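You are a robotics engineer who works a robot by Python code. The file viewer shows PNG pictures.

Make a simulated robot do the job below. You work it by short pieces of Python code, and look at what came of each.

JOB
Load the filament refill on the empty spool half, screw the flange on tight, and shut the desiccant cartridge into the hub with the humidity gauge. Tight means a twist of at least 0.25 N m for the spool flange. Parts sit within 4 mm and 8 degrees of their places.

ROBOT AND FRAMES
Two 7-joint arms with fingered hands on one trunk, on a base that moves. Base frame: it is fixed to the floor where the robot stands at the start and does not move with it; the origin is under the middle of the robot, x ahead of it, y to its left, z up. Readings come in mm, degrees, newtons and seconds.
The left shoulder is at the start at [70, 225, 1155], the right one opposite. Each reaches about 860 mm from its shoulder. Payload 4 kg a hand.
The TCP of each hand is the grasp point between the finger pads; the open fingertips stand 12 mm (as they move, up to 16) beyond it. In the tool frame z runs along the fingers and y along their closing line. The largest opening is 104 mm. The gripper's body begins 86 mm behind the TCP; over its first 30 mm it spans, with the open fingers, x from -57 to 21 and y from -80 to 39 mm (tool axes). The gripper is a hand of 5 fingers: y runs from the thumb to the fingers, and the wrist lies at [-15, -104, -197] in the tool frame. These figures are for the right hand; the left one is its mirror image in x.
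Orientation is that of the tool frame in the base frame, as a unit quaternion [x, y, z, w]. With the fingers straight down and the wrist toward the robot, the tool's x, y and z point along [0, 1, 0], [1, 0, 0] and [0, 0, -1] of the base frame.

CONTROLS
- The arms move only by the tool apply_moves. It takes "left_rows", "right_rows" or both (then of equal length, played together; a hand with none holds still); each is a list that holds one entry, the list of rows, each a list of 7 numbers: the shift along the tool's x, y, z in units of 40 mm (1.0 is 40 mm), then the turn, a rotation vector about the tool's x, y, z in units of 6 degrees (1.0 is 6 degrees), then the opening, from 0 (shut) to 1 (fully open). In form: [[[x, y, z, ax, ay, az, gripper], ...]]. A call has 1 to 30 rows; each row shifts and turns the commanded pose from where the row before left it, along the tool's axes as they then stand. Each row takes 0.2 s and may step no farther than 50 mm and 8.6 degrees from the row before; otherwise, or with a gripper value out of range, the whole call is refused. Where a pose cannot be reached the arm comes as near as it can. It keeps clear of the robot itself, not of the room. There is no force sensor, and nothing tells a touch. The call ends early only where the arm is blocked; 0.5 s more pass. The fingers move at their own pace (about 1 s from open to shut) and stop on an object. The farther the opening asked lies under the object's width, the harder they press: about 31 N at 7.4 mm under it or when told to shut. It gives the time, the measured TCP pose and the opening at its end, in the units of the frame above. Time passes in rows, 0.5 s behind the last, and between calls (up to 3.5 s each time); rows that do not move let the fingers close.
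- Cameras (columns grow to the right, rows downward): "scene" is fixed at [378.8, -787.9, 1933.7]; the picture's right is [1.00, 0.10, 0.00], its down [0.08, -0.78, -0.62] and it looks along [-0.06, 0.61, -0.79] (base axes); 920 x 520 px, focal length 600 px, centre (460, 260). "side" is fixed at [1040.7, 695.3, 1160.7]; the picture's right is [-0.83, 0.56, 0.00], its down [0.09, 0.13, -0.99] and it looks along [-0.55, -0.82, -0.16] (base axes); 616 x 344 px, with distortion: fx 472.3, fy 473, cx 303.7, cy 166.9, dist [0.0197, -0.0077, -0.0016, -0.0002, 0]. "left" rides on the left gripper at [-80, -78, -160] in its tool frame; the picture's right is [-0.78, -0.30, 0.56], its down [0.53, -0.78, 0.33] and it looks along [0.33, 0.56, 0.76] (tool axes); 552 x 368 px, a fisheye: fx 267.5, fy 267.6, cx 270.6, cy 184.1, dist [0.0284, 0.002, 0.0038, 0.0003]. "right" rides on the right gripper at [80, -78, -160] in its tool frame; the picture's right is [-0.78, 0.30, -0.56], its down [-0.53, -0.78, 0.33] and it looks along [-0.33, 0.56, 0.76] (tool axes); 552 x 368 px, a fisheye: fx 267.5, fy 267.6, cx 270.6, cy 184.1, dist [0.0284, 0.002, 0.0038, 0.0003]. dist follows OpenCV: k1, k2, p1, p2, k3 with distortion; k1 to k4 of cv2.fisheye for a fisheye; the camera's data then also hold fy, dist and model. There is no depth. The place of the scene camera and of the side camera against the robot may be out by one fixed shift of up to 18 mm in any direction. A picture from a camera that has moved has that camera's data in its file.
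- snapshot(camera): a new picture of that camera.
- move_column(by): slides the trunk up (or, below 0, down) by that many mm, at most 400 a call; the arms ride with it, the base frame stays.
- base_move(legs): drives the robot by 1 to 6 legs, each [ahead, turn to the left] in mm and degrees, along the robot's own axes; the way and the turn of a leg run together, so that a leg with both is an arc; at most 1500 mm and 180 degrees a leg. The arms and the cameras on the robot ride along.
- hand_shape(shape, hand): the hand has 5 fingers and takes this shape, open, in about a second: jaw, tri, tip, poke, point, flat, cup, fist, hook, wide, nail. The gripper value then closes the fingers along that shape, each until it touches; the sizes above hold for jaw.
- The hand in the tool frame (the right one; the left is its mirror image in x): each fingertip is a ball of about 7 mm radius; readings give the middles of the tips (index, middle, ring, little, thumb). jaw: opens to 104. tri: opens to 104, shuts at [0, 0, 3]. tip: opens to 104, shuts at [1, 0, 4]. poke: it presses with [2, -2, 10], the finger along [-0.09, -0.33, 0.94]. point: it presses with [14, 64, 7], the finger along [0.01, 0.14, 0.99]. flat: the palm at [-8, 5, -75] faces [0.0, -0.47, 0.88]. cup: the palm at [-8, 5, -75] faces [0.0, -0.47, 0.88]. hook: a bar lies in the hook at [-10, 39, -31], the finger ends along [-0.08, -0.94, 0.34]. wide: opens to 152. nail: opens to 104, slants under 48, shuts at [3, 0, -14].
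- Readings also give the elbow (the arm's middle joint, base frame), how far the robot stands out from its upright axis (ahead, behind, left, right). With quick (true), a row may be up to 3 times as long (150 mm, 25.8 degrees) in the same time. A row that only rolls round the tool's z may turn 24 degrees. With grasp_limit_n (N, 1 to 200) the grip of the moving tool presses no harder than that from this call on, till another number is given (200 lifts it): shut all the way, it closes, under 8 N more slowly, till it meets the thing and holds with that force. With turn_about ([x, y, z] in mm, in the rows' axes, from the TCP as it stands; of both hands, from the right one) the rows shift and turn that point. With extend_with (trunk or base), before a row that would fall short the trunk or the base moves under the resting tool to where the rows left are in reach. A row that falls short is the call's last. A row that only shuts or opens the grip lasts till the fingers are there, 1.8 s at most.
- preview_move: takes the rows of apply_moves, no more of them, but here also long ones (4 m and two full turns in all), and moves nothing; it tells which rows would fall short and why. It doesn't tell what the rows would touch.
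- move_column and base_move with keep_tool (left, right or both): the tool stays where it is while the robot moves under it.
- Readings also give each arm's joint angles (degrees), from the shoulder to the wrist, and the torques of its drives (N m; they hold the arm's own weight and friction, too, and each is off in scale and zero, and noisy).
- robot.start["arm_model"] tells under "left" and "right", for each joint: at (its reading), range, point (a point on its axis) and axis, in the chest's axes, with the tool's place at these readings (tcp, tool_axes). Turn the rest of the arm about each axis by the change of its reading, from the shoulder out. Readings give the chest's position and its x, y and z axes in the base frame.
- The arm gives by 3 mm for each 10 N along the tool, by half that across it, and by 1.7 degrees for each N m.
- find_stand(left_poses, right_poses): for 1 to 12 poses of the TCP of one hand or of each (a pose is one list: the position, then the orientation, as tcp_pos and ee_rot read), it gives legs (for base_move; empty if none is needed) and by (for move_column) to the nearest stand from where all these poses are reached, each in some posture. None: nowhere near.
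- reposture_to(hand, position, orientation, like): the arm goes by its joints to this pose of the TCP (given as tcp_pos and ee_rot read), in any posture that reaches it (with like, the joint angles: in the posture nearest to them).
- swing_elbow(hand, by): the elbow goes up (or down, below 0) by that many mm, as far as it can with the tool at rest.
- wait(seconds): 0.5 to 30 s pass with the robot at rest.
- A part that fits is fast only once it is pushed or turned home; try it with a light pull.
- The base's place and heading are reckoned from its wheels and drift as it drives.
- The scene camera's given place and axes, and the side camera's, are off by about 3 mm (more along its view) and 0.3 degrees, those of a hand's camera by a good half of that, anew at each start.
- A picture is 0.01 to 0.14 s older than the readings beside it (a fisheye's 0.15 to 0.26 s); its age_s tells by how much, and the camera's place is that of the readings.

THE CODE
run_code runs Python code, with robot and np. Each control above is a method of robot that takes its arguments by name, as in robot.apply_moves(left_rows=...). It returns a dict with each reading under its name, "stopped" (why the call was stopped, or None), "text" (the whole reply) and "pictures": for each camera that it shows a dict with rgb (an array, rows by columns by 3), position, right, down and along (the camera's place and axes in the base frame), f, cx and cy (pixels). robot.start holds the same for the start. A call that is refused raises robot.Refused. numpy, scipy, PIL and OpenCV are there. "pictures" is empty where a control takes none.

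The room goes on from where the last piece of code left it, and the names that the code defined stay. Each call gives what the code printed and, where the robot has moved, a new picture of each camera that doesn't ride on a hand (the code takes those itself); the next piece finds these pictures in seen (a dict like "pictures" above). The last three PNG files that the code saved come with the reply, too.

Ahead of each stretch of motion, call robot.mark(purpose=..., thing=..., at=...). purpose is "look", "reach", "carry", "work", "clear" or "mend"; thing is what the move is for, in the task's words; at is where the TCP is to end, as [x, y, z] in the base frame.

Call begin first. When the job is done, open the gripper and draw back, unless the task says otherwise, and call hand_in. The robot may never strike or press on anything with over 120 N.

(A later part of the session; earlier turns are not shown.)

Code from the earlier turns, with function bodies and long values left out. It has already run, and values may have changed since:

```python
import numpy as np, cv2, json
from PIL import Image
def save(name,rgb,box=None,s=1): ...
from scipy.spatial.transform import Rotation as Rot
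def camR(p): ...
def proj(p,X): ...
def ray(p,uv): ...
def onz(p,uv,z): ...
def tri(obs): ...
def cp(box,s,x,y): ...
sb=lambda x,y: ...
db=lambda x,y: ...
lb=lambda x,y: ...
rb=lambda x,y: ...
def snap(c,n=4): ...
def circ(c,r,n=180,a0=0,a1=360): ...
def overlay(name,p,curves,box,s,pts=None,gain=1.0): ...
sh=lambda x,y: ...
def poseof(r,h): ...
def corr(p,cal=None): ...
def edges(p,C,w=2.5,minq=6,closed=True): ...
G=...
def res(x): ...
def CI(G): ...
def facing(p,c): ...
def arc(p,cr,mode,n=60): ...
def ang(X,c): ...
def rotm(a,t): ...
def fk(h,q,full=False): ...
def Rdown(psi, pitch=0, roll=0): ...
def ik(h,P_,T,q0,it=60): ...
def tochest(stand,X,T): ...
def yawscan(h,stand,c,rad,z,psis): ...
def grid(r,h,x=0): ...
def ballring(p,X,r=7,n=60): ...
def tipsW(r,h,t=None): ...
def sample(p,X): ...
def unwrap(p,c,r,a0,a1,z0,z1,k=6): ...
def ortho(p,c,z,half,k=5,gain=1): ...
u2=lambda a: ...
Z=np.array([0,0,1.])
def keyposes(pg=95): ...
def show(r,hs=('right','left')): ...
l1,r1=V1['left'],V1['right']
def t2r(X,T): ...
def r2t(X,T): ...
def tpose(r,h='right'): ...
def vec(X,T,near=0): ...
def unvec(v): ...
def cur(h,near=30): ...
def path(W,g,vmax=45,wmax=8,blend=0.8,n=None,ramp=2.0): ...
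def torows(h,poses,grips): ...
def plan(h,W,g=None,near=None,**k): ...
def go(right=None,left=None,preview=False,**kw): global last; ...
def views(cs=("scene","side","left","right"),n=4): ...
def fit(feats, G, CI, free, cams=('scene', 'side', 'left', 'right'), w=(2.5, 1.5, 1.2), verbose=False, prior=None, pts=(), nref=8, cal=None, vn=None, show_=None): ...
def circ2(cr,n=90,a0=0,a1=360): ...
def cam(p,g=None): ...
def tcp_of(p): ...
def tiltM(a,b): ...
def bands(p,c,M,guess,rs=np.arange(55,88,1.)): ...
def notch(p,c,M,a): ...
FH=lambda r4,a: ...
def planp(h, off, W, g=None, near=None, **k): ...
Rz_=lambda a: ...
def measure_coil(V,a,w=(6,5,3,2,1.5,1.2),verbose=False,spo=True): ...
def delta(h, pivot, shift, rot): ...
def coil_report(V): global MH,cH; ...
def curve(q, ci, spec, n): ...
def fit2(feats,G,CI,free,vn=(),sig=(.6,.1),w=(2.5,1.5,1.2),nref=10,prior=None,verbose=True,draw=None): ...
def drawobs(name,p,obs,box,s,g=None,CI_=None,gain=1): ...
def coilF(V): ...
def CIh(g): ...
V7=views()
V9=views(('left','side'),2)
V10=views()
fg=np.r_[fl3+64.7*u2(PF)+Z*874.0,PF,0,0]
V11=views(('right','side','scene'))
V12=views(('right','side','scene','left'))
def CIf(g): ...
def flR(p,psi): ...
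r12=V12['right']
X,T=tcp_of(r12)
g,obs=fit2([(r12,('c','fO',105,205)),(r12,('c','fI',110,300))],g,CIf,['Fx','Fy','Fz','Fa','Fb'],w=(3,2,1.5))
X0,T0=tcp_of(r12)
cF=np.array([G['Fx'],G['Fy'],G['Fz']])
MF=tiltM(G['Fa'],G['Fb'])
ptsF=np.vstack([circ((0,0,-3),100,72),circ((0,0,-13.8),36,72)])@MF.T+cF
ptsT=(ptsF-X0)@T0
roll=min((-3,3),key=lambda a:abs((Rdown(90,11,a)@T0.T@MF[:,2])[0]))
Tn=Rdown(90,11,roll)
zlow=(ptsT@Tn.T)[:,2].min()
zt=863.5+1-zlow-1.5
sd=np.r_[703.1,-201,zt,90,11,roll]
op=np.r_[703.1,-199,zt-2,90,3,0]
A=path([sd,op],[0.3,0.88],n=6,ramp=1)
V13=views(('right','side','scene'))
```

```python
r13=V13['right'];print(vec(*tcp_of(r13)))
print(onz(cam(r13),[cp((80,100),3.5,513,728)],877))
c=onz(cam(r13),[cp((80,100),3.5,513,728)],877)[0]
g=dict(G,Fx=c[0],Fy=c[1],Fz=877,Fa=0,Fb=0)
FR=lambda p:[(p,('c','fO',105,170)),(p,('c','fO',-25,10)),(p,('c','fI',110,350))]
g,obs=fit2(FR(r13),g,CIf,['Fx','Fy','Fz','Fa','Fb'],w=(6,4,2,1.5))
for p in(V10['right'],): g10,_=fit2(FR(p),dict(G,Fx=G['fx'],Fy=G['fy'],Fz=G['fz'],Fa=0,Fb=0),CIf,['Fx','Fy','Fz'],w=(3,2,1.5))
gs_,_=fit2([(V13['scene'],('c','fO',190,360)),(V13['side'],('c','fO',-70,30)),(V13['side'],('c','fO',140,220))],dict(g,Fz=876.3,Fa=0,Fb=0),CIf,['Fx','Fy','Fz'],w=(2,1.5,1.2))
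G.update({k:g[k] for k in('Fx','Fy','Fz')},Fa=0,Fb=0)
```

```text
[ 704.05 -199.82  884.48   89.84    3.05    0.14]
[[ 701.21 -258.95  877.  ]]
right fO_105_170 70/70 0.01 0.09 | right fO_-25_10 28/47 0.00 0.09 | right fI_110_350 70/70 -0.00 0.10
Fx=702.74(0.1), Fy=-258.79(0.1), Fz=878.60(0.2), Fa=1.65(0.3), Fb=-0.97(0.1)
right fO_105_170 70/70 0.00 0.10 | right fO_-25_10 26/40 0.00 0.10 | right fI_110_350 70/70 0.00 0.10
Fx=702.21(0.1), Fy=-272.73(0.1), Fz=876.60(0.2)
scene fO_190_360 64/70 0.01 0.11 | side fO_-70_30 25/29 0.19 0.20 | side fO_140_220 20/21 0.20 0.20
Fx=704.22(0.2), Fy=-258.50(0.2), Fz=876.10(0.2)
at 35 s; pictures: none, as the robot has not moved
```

```python
fl3=np.array([703.2,-258.7,0])
fb=np.r_[fl3-62.6*u2(90)+Z*874.5+[-0.6,0.3,0],90,0,0]
v=cur('right',90)
w1=v.copy();w1[2]=903;w1[1]-=6;w1[4]=1
w2=fb.copy();w2[2]=905
poses,gs=plan('right',[w1,w2,fb],[0.88,0.87,0.87],vmax=[18,35,12],blend=0.7,ramp=1.5);print(len(poses))
print(np.array([p[0] for p in poses]).round(1))
poses+=[poses[-1]];gs=np.r_[gs,0.0]
robot.mark(purpose="mend",thing="spool flange",at=[float(x) for x in fb[:3]])
r=go((poses,gs),grasp_limit_n=16)
V14=views(('right','side','scene'))
print(vec(*tcp_of(V14['right'])))
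cs=[circ2(CIf(G)[k]) for k in('fO','fI')]
overlay('a.png',cam(V14['right']),cs,(80,40,400,340),3.5);overlay('c.png',cam(V14['side']),cs,(110,150,290,260),6);overlay('b.png',cam(V14['scene']),cs,(590,330,760,470),6);
```

```text
9
[[ 703.1 -200.6  888.1]
 [ 703.1 -210.4  899.9]
 [ 703.  -237.7  903.6]
 [ 702.8 -270.5  904.1]
 [ 702.7 -302.7  904.5]
 [ 702.6 -319.9  899.4]
 [ 702.6 -321.   888.6]
 [ 702.6 -321.   878.3]
 [ 702.6 -321.   874.5]]
right rows 10 true pose [ 702.97 -320.75  876.9    90.05   -0.11   -0.23] err [0.37 0.25 2.4 ] rot err [ 0.12 -0.23  0.05] w 73.5 
  q [113.5, 101.4, -121.8, 74.4, 125.6, -79.4, -92.5] tau [3.06, -7.37, 6.13, 0.51, 0.59, -0.07, 0.08] 
  tips [[7.8, 47.0, 6.7], [-9.2, 43.7, 3.9], [-24.9, -6.4, -60.1], [-36.6, -8.3, -65.7], [0.7, -38.1, 2.2]]
t 38.9 stopped None chest [109.0, 29.7, 1156.0]
[ 703.63 -321.4   876.16   89.94   -0.     -0.16]
at 39 s; pictures: scene, side, a.png, c.png, b.png
```

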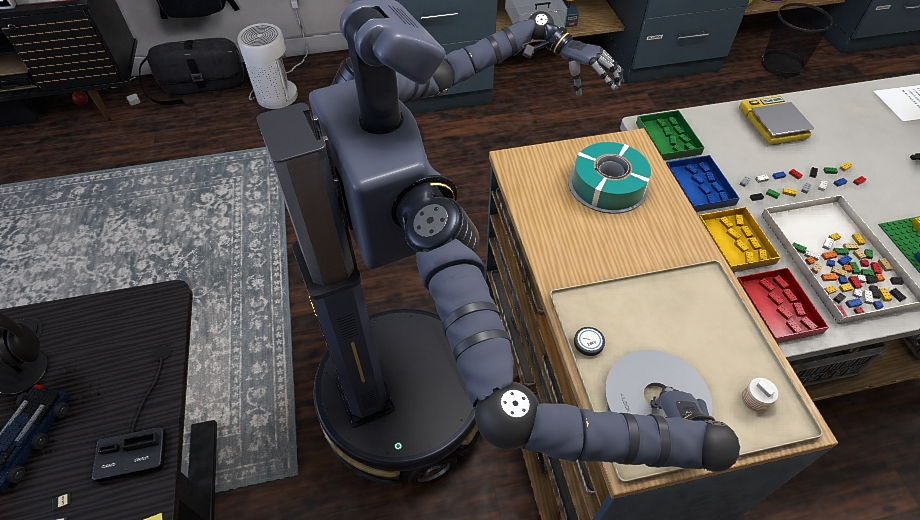

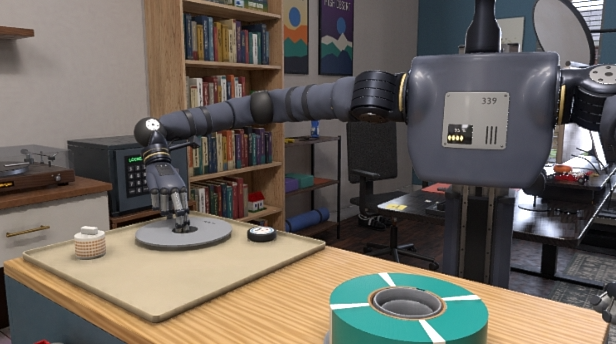

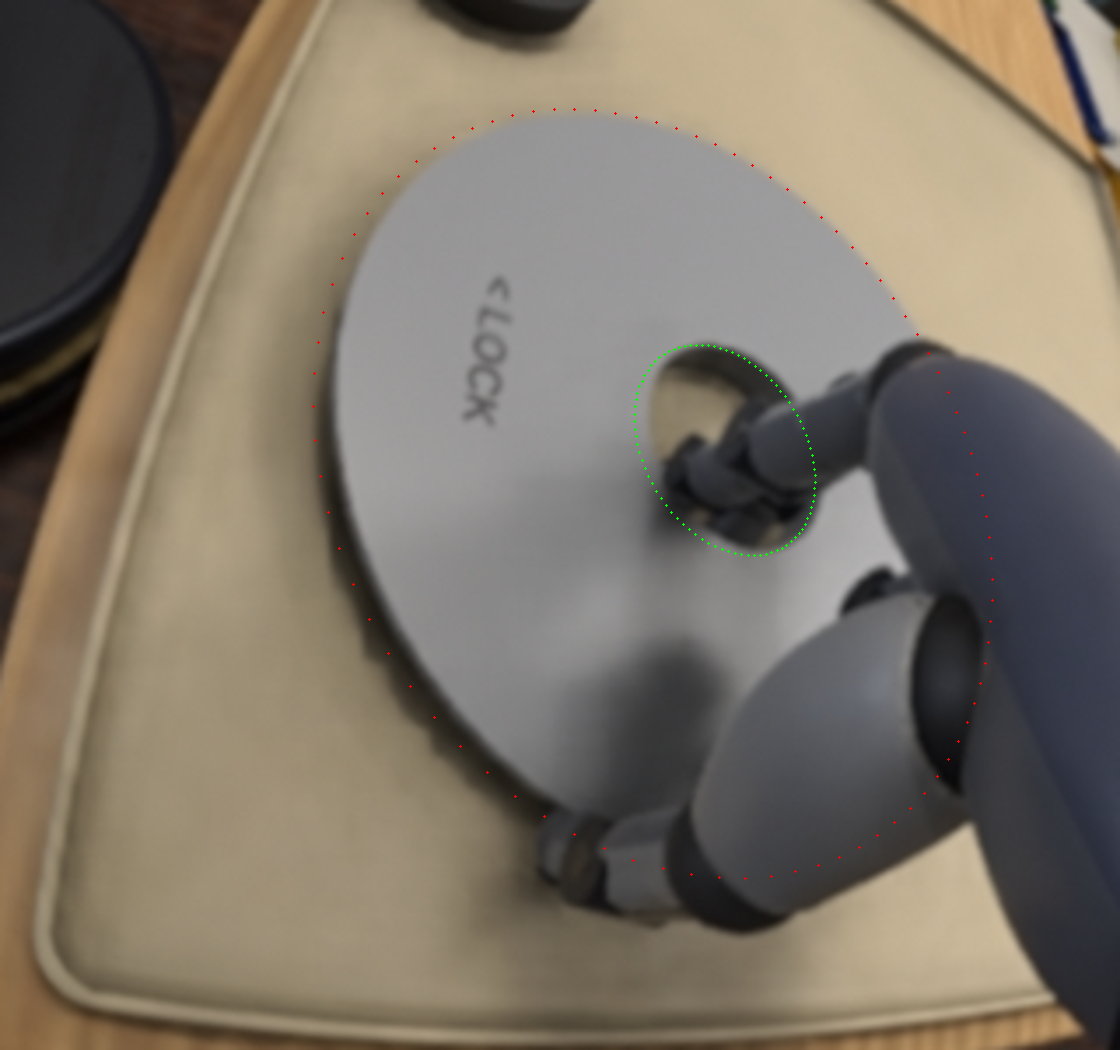

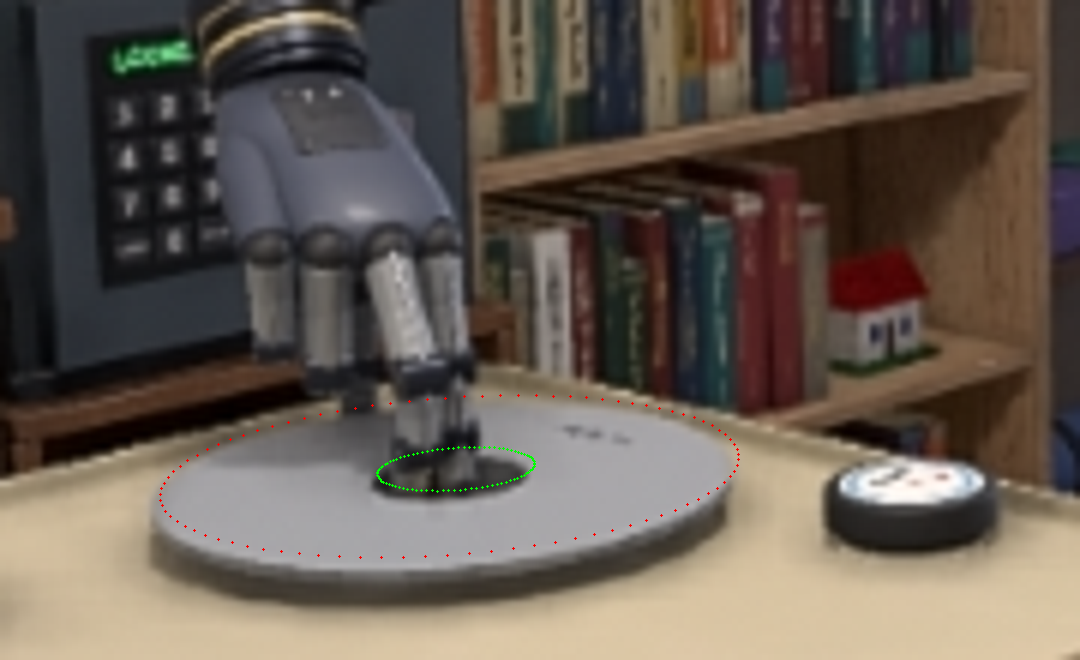

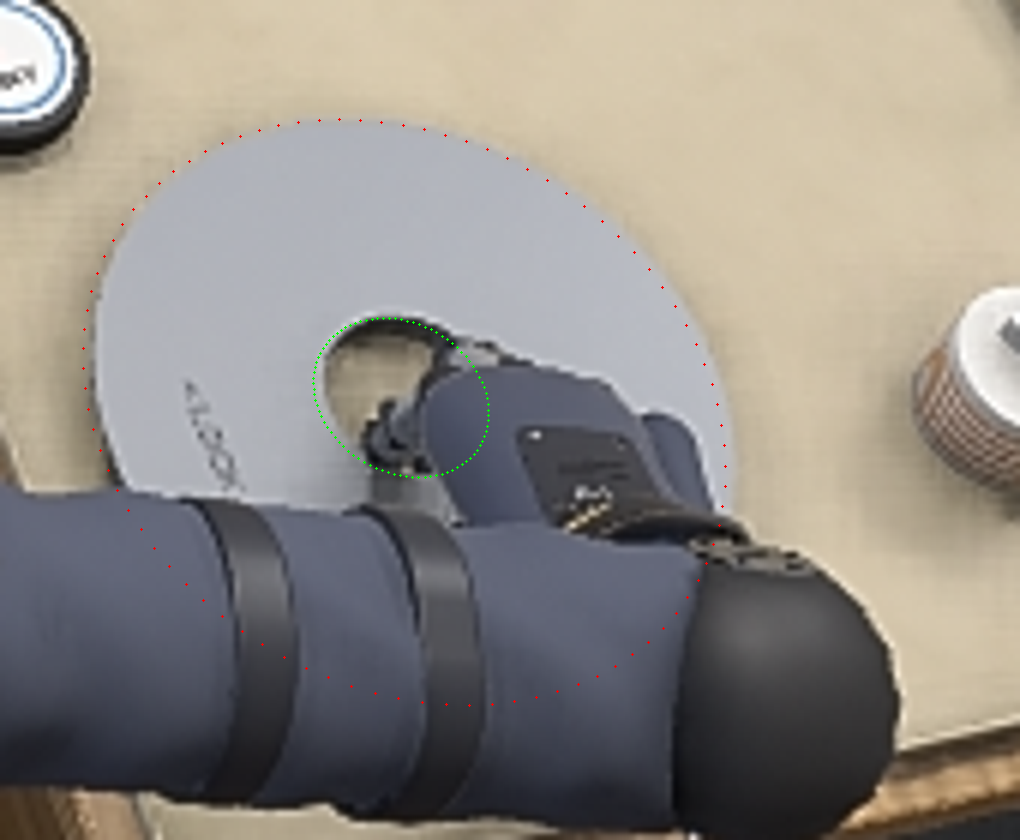

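```python
robot.mark(purpose="carry",thing="spool flange",at=[float(x) for x in fb[:3]+[0,0,20]])
r=go(plan('right',[fb+[0,0,20,0,0,0]],vmax=8))
V15=views(('right','side','scene'))
def flB(p,psi): return [(p,('c','fO',psi-25,psi+160)),(p,('c','fI',psi-15,psi+110))]
def inhand(p,psi,c0,ab=(0,0),w=(5,3,2,1.5)):
    g,obs=fit2(flB(p,psi),dict(G,Fx=c0[0],Fy=c0[1],Fz=c0[2],Fa=ab[0],Fb=ab[1]),CIf,['Fx','Fy','Fz','Fa','Fb'],w=w)
    X,T=tcp_of(p);cF=np.array([g['Fx'],g['Fy'],g['Fz']]);MF=tiltM(g['Fa'],g['Fb'])
    print('tcp',vec(X,T),'in tool',T.T@(cF-X),(T.T@MF[:,2]).round(3).tolist());return g,obs,T.T@(cF-X),T.T@MF[:,2]
g,obs,_,_=inhand(V14['right'],90,(706,-255,876.5))
g,obs,offF,nF=inhand(V15['right'],90,(g['Fx'],g['Fy'],g['Fz']+20))
cs=[circ2(CIf(g)[k]) for k in('fO','fI')]
overlay('a.png',cam(V15['right']),cs,(80,40,400,340),3.5);overlay('c.png',cam(V15['side']),cs,(110,150,290,260),6);
```

```text
right rows 5 true pose [ 704.08 -320.36  895.4    90.05   -0.11   -0.23] err [1.47 0.65 0.9 ] rot err [ 0.12 -0.23  0.05] w 64.6 
  q [118.5, 102.6, -121.6, 75.2, 122.3, -83.0, -89.6] tau [2.08, -9.26, 6.84, 0.59, 0.61, -0.11, 0.16] 
  tips [[7.8, 42.8, 6.3], [-9.4, 38.9, 3.4], [-25.3, -4.2, -64.4], [-36.7, -4.3, -70.5], [0.8, -31.3, 1.8]]
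t 40.1 stopped None chest [108.8, 28.6, 1156.9]
right fO_65_250 70/70 -0.00 0.10 | right fI_75_200 36/36 0.00 0.10
Fx=705.89(0.1), Fy=-255.43(0.3), Fz=877.48(0.5), Fa=-0.39(0.2), Fb=0.34(0.2)
tcp [ 703.63 -321.4   876.16   89.94   -0.     -0.16] in tool [-2.19 65.96 -1.32] [-0.009, 0.007, -1.0]
right fO_65_250 70/70 -0.00 0.10 | right fI_75_200 31/32 -0.00 0.08
Fx=707.58(0.1), Fy=-258.80(0.4), Fz=891.86(0.5), Fa=-13.36(0.2), Fb=0.34(0.2)
tcp [ 703.81 -321.49  895.4    89.92   -0.05   -0.14] in tool [-3.68 62.69  3.6 ] [-0.008, 0.232, -0.973]
at 40 s; pictures: scene, side, a.png, c.png
```

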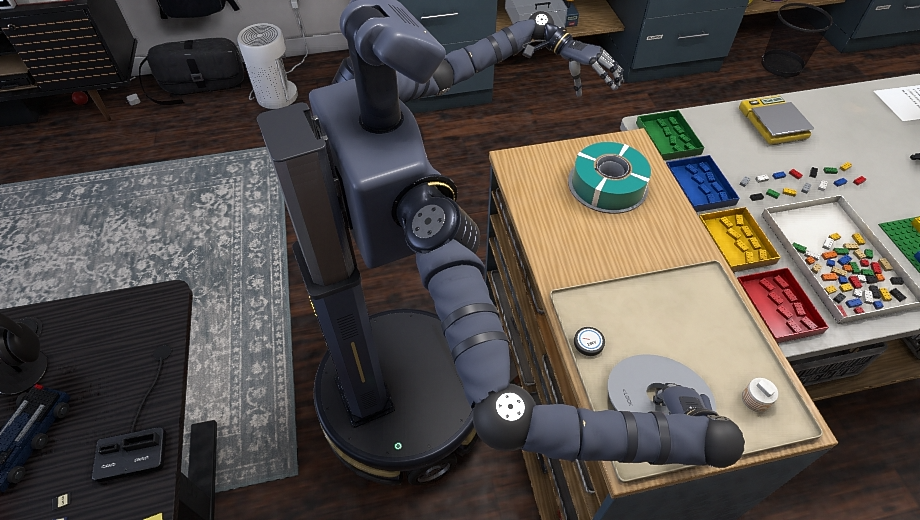

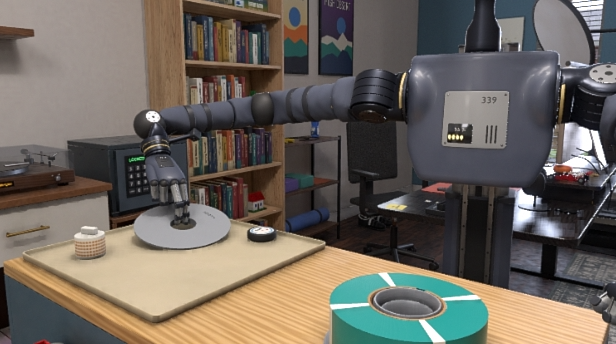

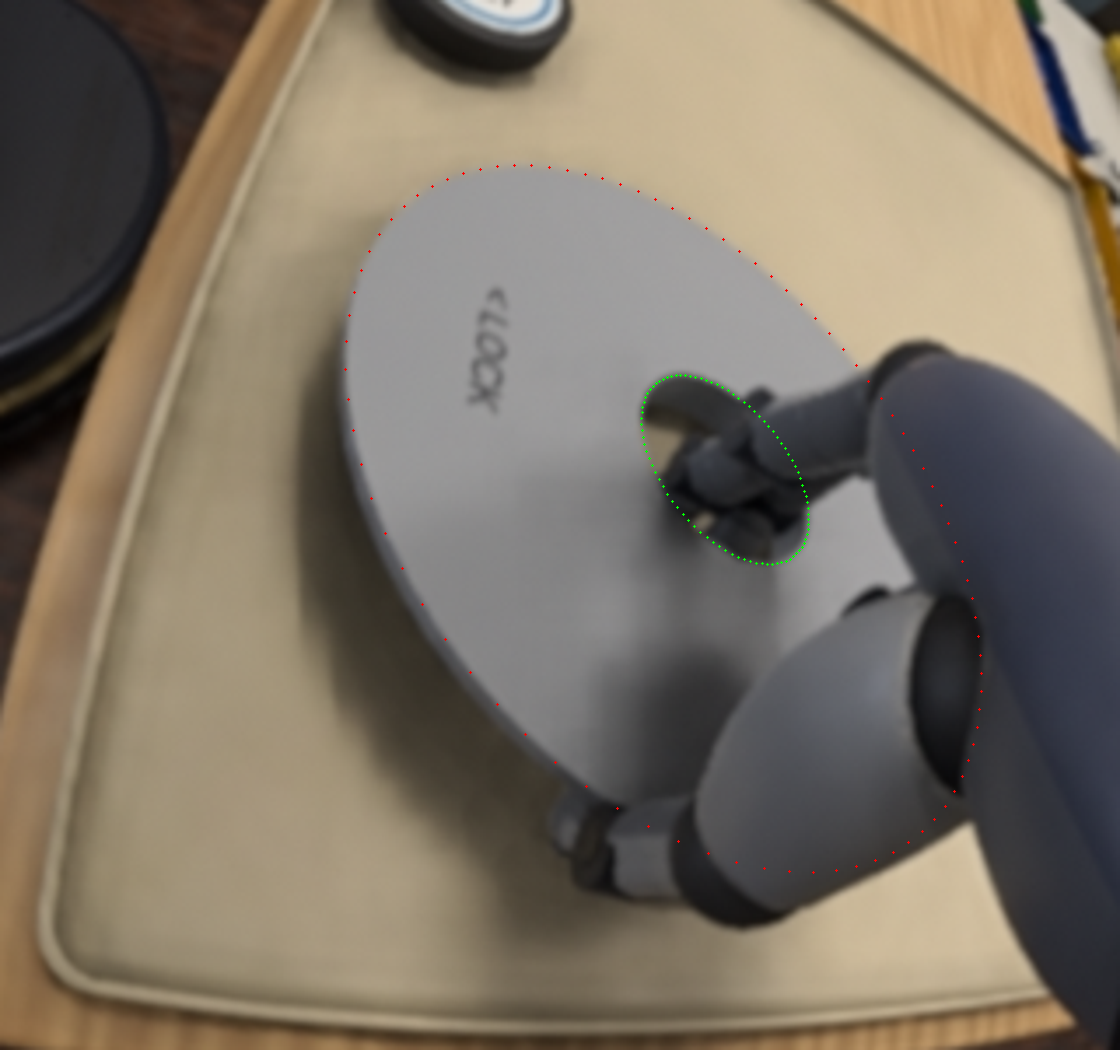

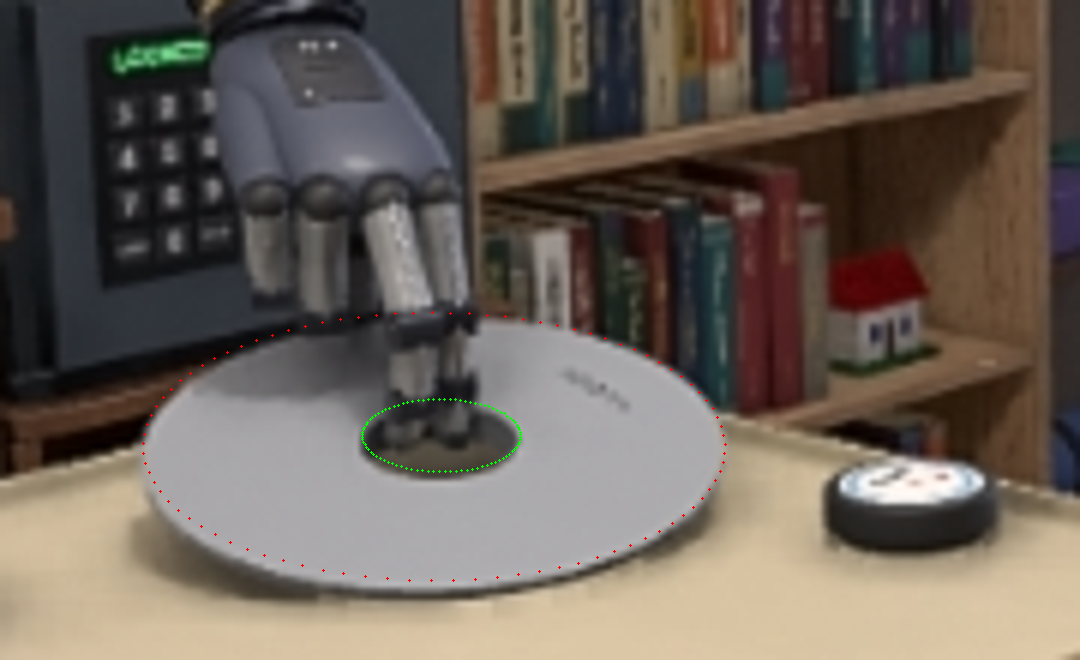

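```python
g14,_,_,_=inhand(V14['right'],90,(706,-255,876.5));g15=g
ims=[]
for V,gg in((V14,g14),(V15,g15)):
    p=V['right'];q=cam(p);X,T=tcp_of(p);tips=np.array(V['right']['r']['right_fingertips'])@T.T+X
    cs=[circ2(CIf(gg)[k],400) for k in('fO','fU','fI')]+[ballring(q,t) for t in tips[[0,1,4]]]
    ims.append(np.hstack([overlay(None,q,cs,(215,250,295,320),8,gain=1.7),overlay(None,q,cs,(250,135,330,205),8,gain=1.7)]))
Image.fromarray(np.vstack(ims)).save('a.png')
ims=[]
for V in(V9,V7):
    p=V['left'];q=cam(p);X,T=tpose(p['r']);tips=np.array(p['r']['right_fingertips'])@T.T+X
    gl=[np.c_[np.zeros(60),np.full(60,y),np.linspace(-70,15,60)]@T.T+X for y in(-60,-50,-40,-30,30,40,50,60)]+[np.c_[np.zeros(120),np.linspace(-70,70,120),np.full(120,z)]@T.T+X for z in(0,-20,-40)]
    ims.append(overlay(None,q,[np.vstack(gl)]+[ballring(q,t) for t in tips[[0,1,4]]],(400,15,525,130) if V is V9 else (390,0,515,115),6,gain=1.5))
Image.fromarray(np.hstack(ims)).save('b.png')
```

```text
right fO_65_250 70/70 -0.00 0.10 | right fI_75_200 36/36 0.00 0.10
Fx=705.89(0.1), Fy=-255.43(0.3), Fz=877.48(0.5), Fa=-0.39(0.2), Fb=0.34(0.2)
tcp [ 703.63 -321.4   876.16   89.94   -0.     -0.16] in tool [-2.19 65.96 -1.32] [-0.009, 0.007, -1.0]
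at 40 s; pictures: a.png, b.png
```

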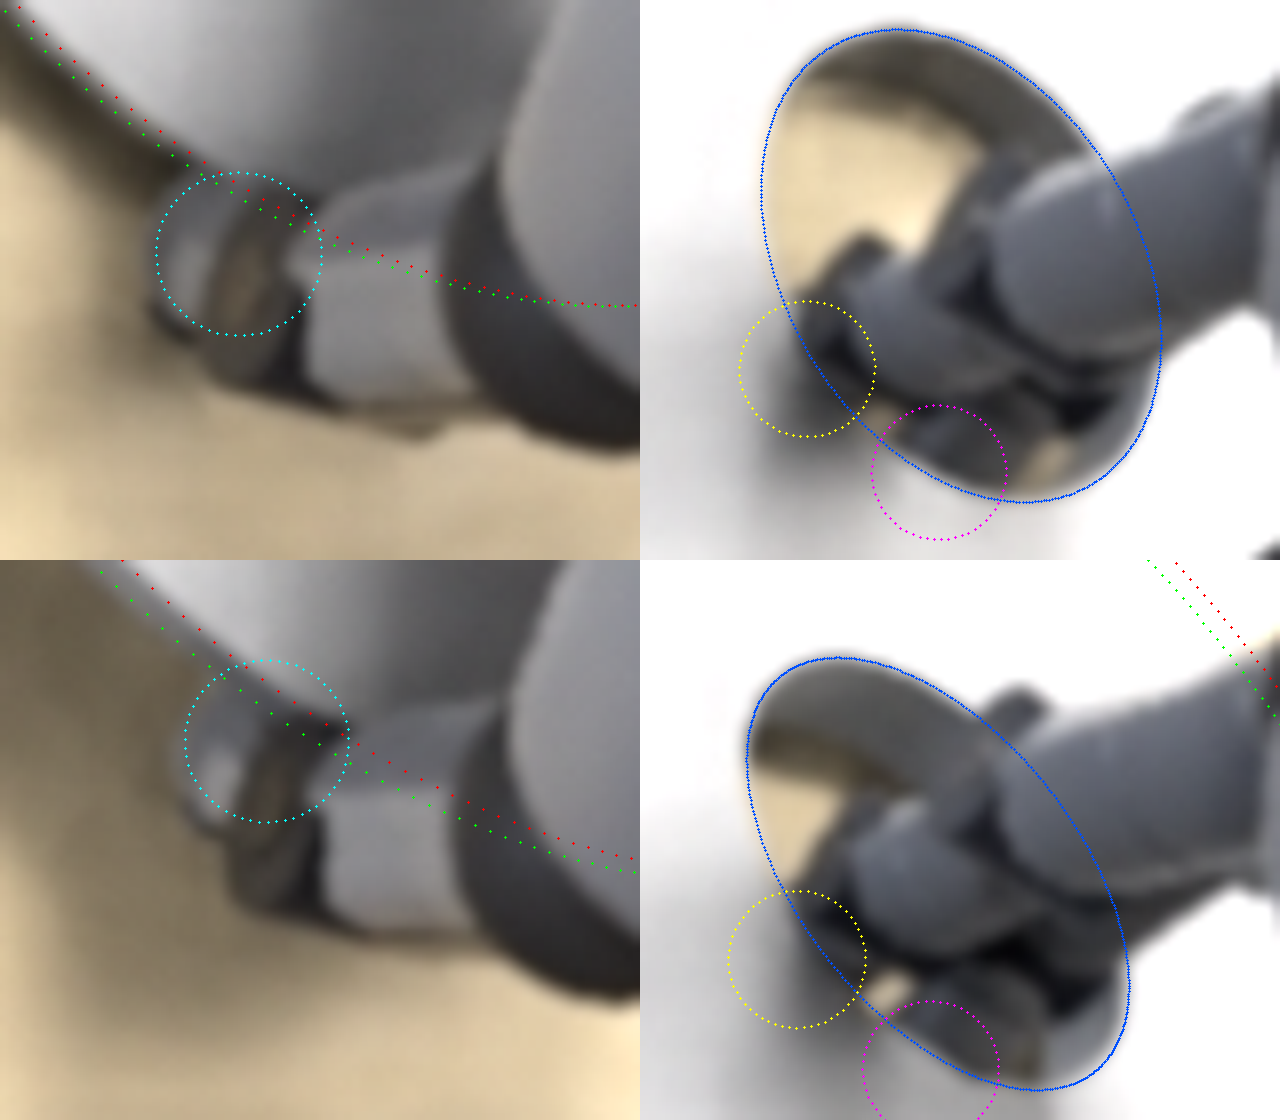

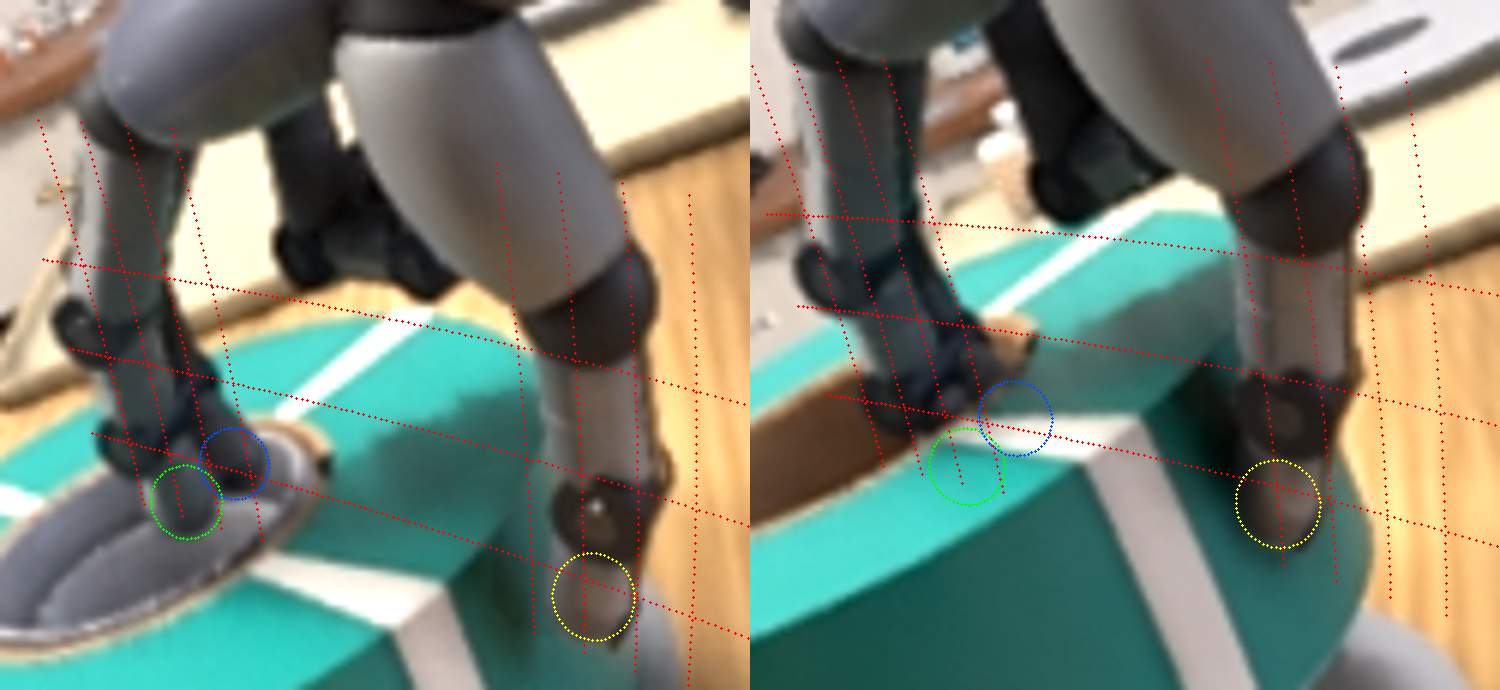

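```python
robot.mark(purpose="carry",thing="spool flange",at=[float(x) for x in fb[:3]+[0,0,45]])
r=go(plan('right',[fb+[0,0,45,0,0,0]],vmax=9))
V16=views()
g,obs,offF,nF=inhand(V16['right'],90,(g15['Fx'],g15['Fy'],g15['Fz']+25),(-13.4,0.3))
cs=[circ2(CIf(g)[k]) for k in('fO','fI')]
overlay('a.png',cam(V16['right']),cs,(80,40,400,340),3.5);overlay('c.png',cam(V16['side']),cs,(110,150,290,260),6);
```

```text
right rows 5 true pose [ 702.88 -320.05  921.3    90.05   -0.23   -0.12] err [0.27 0.95 1.8 ] rot err [ 0.23 -0.11  0.05] w 63.2 
  q [118.6, 102.8, -116.8, 75.8, 120.8, -86.8, -86.7] tau [3.26, -9.56, 6.75, 1.03, 0.96, -0.16, 0.03] 
  tips [[8.2, 41.3, 6.1], [-9.4, 38.9, 3.4], [-25.3, -4.2, -64.4], [-36.7, -4.3, -70.5], [0.2, -32.2, 1.7]]
t 41.6 stopped None chest [109.0, 28.5, 1156.9]
right fO_65_250 70/70 0.00 0.10 | right fI_75_200 31/31 0.00 0.10
Fx=708.06(0.1), Fy=-259.51(0.4), Fz=918.48(0.5), Fa=-14.34(0.2), Fb=2.96(0.2)
tcp [ 703.79 -321.4   922.58   89.91   -0.16   -0.1 ] in tool [-4.16 61.88  4.28] [-0.052, 0.25, -0.967]
at 42 s; pictures: scene, side, a.png, c.png
```

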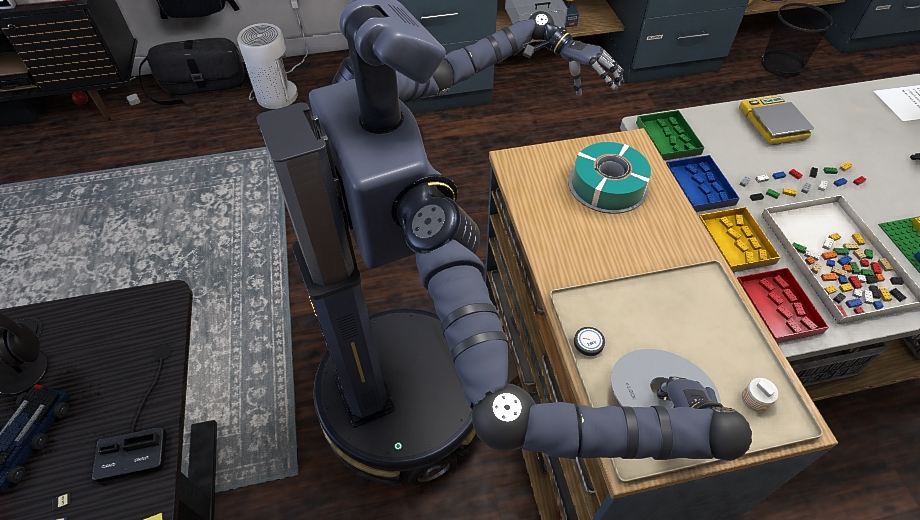

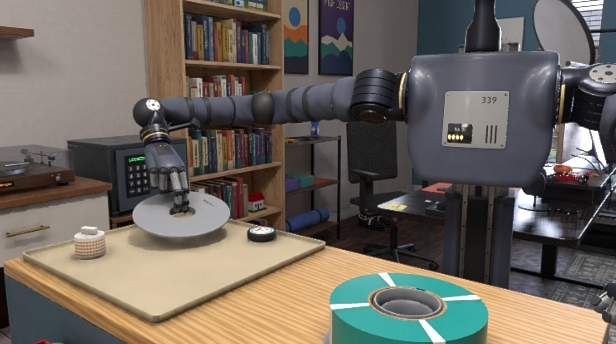

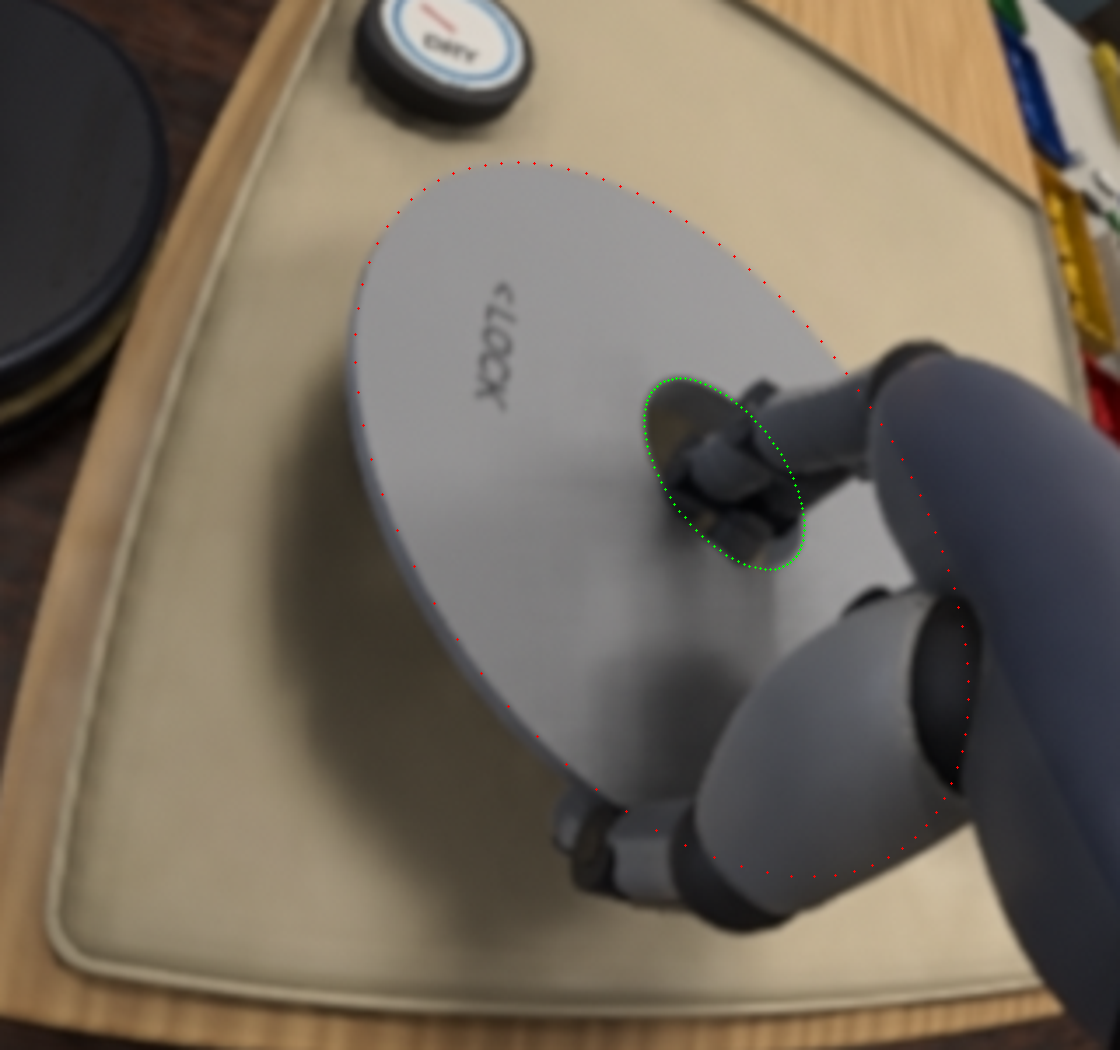

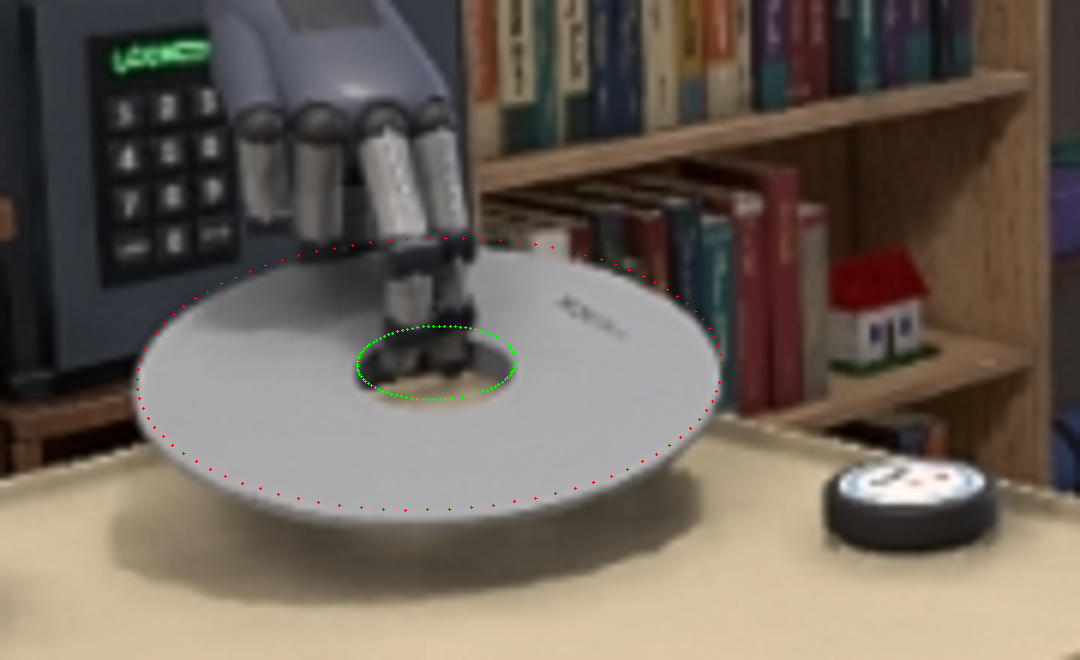

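```python
g12=dict(G,Fx=705.54,Fy=-261.82,Fz=915.85,Fa=25.2,Fb=4.81)
g12,_=fit2([(V12['side'],('c','fO',-30,70)),(V12['side'],('c','fO',120,170)),(V12['side'],('c','fU',200,300))],g12,CIf,['Fx','Fz'],w=(2,1.5))
M=tiltM(g12['Fa'],g12['Fb']);c=np.array([g12['Fx'],g12['Fy'],g12['Fz']])
overlay('a.png',cam(V12['side']),[circ2((c-13.8*M[:,2],36,M),60),circ2((c-3*M[:,2],36,M),60),circ2((c-13.8*M[:,2],27.3,M),40),circ2((c,100,M),90)],(150,195,215,230),18,gain=1.6)
d10,l10=V10['side'],V10['left']
gq=dict(G,Hx=G['sx'],Hy=G['sy'],Hz=920.3,Ha=0,Hb=0,hr=37.7,hR=40.3,iz=906,ir=30.5)
gq,obs=fit2([(l10,('c','hO',0,360)),(l10,('c','hB',70,190)),(l10,('c','spO',195,215)),(l10,('c','hubI',-130,30)),(l10,('c','inn',-100,0)),(d10,('c','hO',130,320)),(d10,('c','hubI',150,300)),(d10,('c','inn',180,260)),
  (V10['scene'],('c','hO',0,360)),(V10['scene'],('c','spO',-150,-50)),(V10['scene'],('c','hubI',20,140))],gq,CIf,['Hx','Hy','Hz','sx','sy','hr','hz','iz'],vn=[l10],sig=(1,.15),w=(2,1.5,1.2),prior={'sx':(G['sx'],1),'sy':(G['sy'],1)})
cs=[circ2(CIf(gq)[k],120) for k in('hub','hubI','inn','hC')]
overlay('b.png',cam(d10),cs,(360,275,455,330),12,gain=1.3);overlay('c.png',cam(l1),cs,(442,155,505,225),14,gain=1.3);
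```

```text
side fO_-30_70 29/35 -0.09 0.09 | side fO_120_170 7/8 -0.23 0.41 | side fU_200_300 33/46 -0.71 0.79
Fx=707.43(0.4), Fz=915.17(0.2)
left hO_0_360 66/70 -0.08 0.19 | left hB_70_190 66/70 0.02 0.11 | left spO_195_215 10/10 0.04 0.10 | left hubI_-130_30 36/38 -0.04 0.11 | left inn_-100_0 13/23 -0.01 0.09 | side hO_130_320 69/70 0.05 0.15 | side hubI_150_300 42/42 0.03 0.25 | side inn_180_260 17/21 0.00 0.13 | scene hO_0_360 68/70 -0.04 0.15 | scene spO_-150_-50 25/45 -0.20 0.31 | scene hubI_20_140 19/19 -0.07 0.11
Hx=643.67(0.2), Hy=324.40(0.2), Hz=920.39(0.2), sx=642.59(0.2), sy=325.15(0.2), hr=36.23(0.4), hz=921.66(0.3), iz=905.62(0.2)
view noise [('left', [0.95, 0.37, -0.56, 0.01, 0.13, 0.04])]
at 42 s; pictures: a.png, b.png, c.png
```

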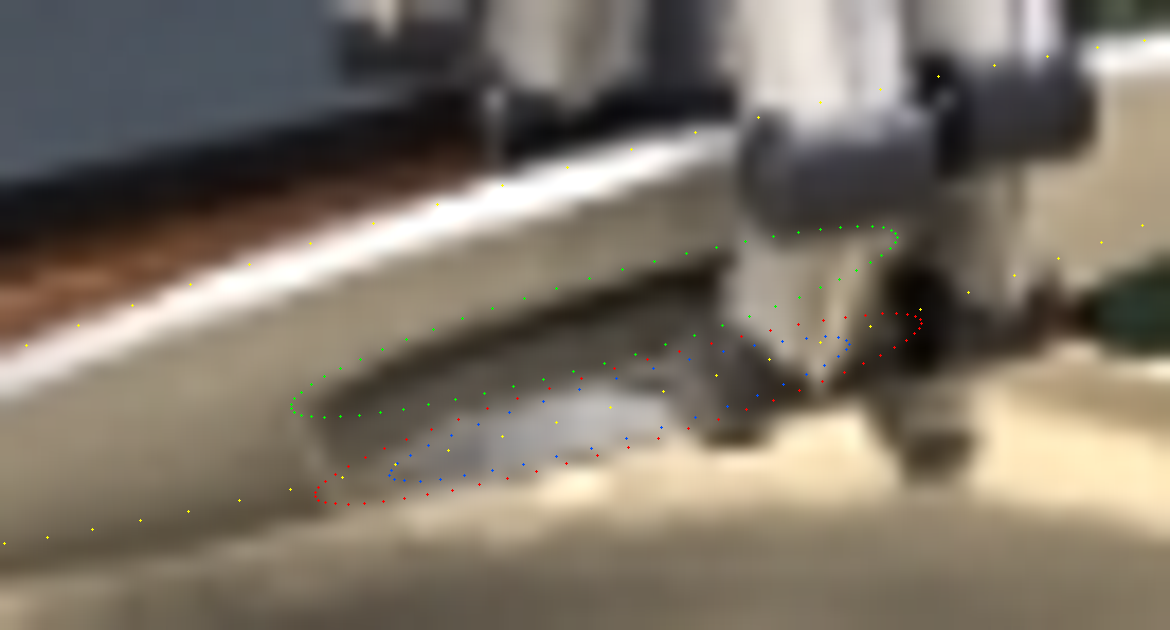

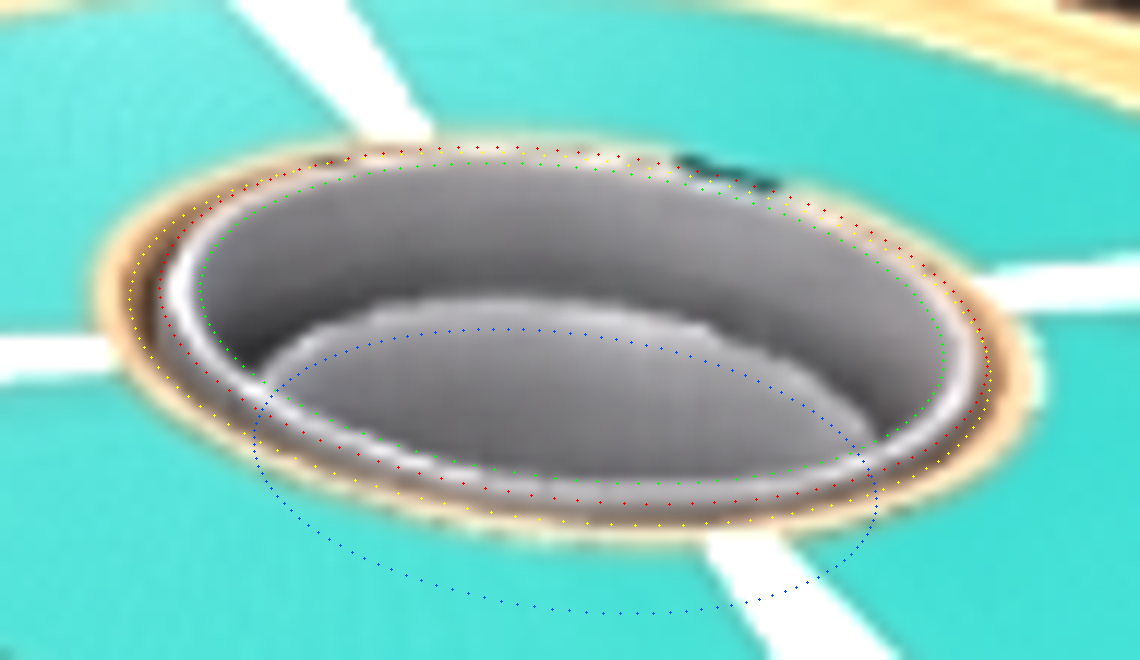

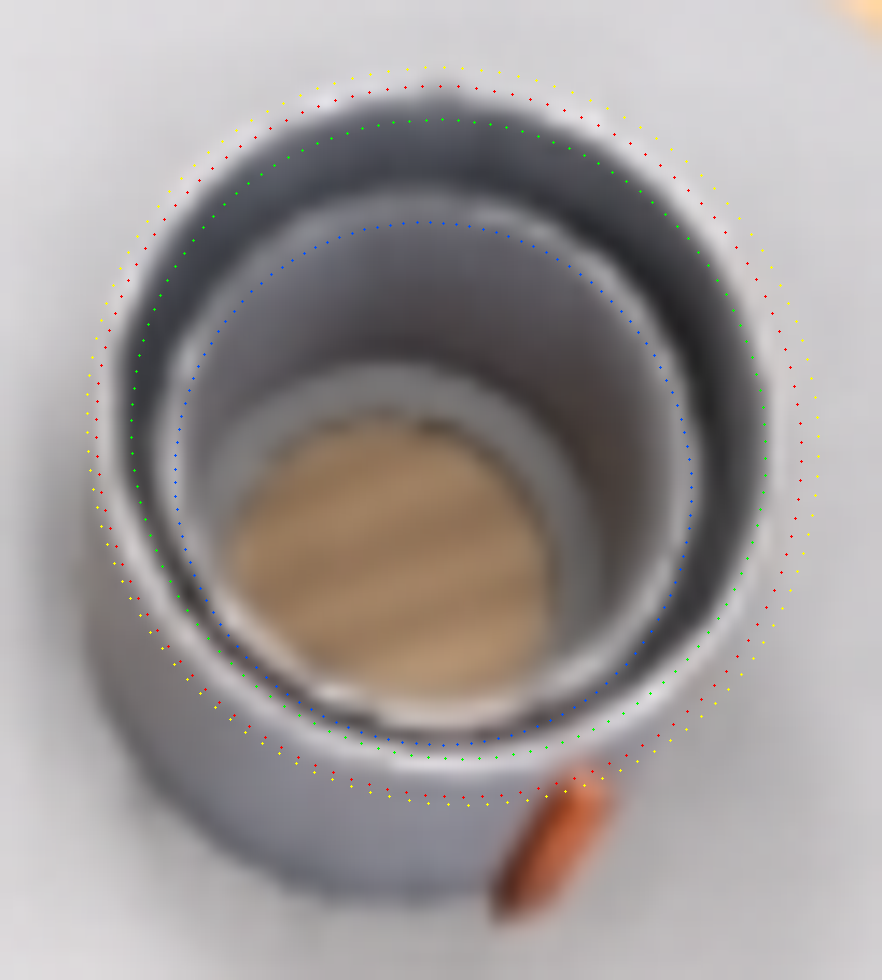

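```python
G.update(sx=643.0,sy=325.3,hz=921.2,hr=37,Hx=643.67,Hy=324.4,Hz=920.4,Ha=0,Hb=0);sp3=np.array([G['sx'],G['sy'],0])
def tool_for(n_world,n_tool,psi):
    T=Rdown(psi);return Rot.align_vectors([n_world],[T@n_tool])[0].as_matrix()@T
PS=135;TH=8
nW=Z*np.cos(np.radians(TH))+u2(PS)*np.sin(np.radians(TH))
Tt=tool_for(nW,nF,PS);vt=vec(sp3+u2(PS)*1.9+Z*954,Tt,130);print(vt)
v0=cur('right',90);X,T=unvec(v0);v0[:3]=X+T@offF
m1=v0+(vt-v0)*0.25;m1[2]=968
m2=v0+(vt-v0)*0.9;m2[2]=972
pl=planp('right',offF,[m1,m2,vt],near=100,vmax=[32,36,20],wmax=6,ramp=3.5,blend=1.5);print(len(pl[0]))
rr=go(pl,preview=True)
if rr['text'].startswith('every row'):
    robot.mark(purpose="carry",thing="spool flange",at=[float(x) for x in pl[0][-1][0]])
    r=go(pl)
    V17=views()
    X,T=tcp_of(V17['right']);cF=X+T@offF;rv=Rot.align_vectors([T@nF],[Z])[0].as_rotvec(degrees=True)
    g,obs,offF2,nF2=inhand(V17['right'],PS,cF,rv[:2])
    cs=[circ2(CIf(g)[k]) for k in('fO','fI','hubI','hO','hB','spO')]
    overlay('a.png',cam(V17['right']),cs,(80,40,400,340),3.5);overlay('b.png',cam(V17['left']),cs,(320,0,552,220),5);overlay('c.png',cam(V17['side']),cs,(290,190,530,344),5);
```

```text
[641.66 326.64 954.   135.25  -6.51  -3.  ]
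23
every row is in reach
right fingertips at the last pose, as now bent (base frame): [[644.0, 307.0, 951.0], [658.0, 317.0, 954.0], [704.0, 290.0, 1018.0], [713.0, 298.0, 1024.0], [703.0, 262.0, 948.0]]
right rows 23 true pose [682.09 280.82 952.6  135.18  -6.41  -3.09] err [-0.76  0.64  1.57] rot err [-0.   -0.13 -0.08] w 62.7 
  q [93.1, 22.3, -101.2, 53.6, 141.3, -72.6, -85.1] tau [19.56, 0.56, 6.07, -0.66, 0.91, -0.04, 0.22] 
  tips [[7.5, 42.8, 4.8], [-9.4, 38.9, 3.4], [-24.1, -4.9, -65.8], [-36.7, -4.3, -70.5], [0.1, -30.5, 2.3]]
t 46.6 stopped None chest [109.4, 29.1, 1155.6]
right fO_110_295 68/70 0.07 0.16 | right fI_120_245 28/31 -0.06 0.11
Fx=640.61(0.2), Fy=328.20(0.4), Fz=955.37(0.5), Fa=-5.76(0.2), Fb=-6.16(0.2)
tcp [681.68 281.19 953.35 135.02  -6.5   -2.91] in tool [-4.31 62.08  5.25] [-0.045, 0.258, -0.965]
at 47 s; pictures: scene, side, a.png, b.png, c.png
```

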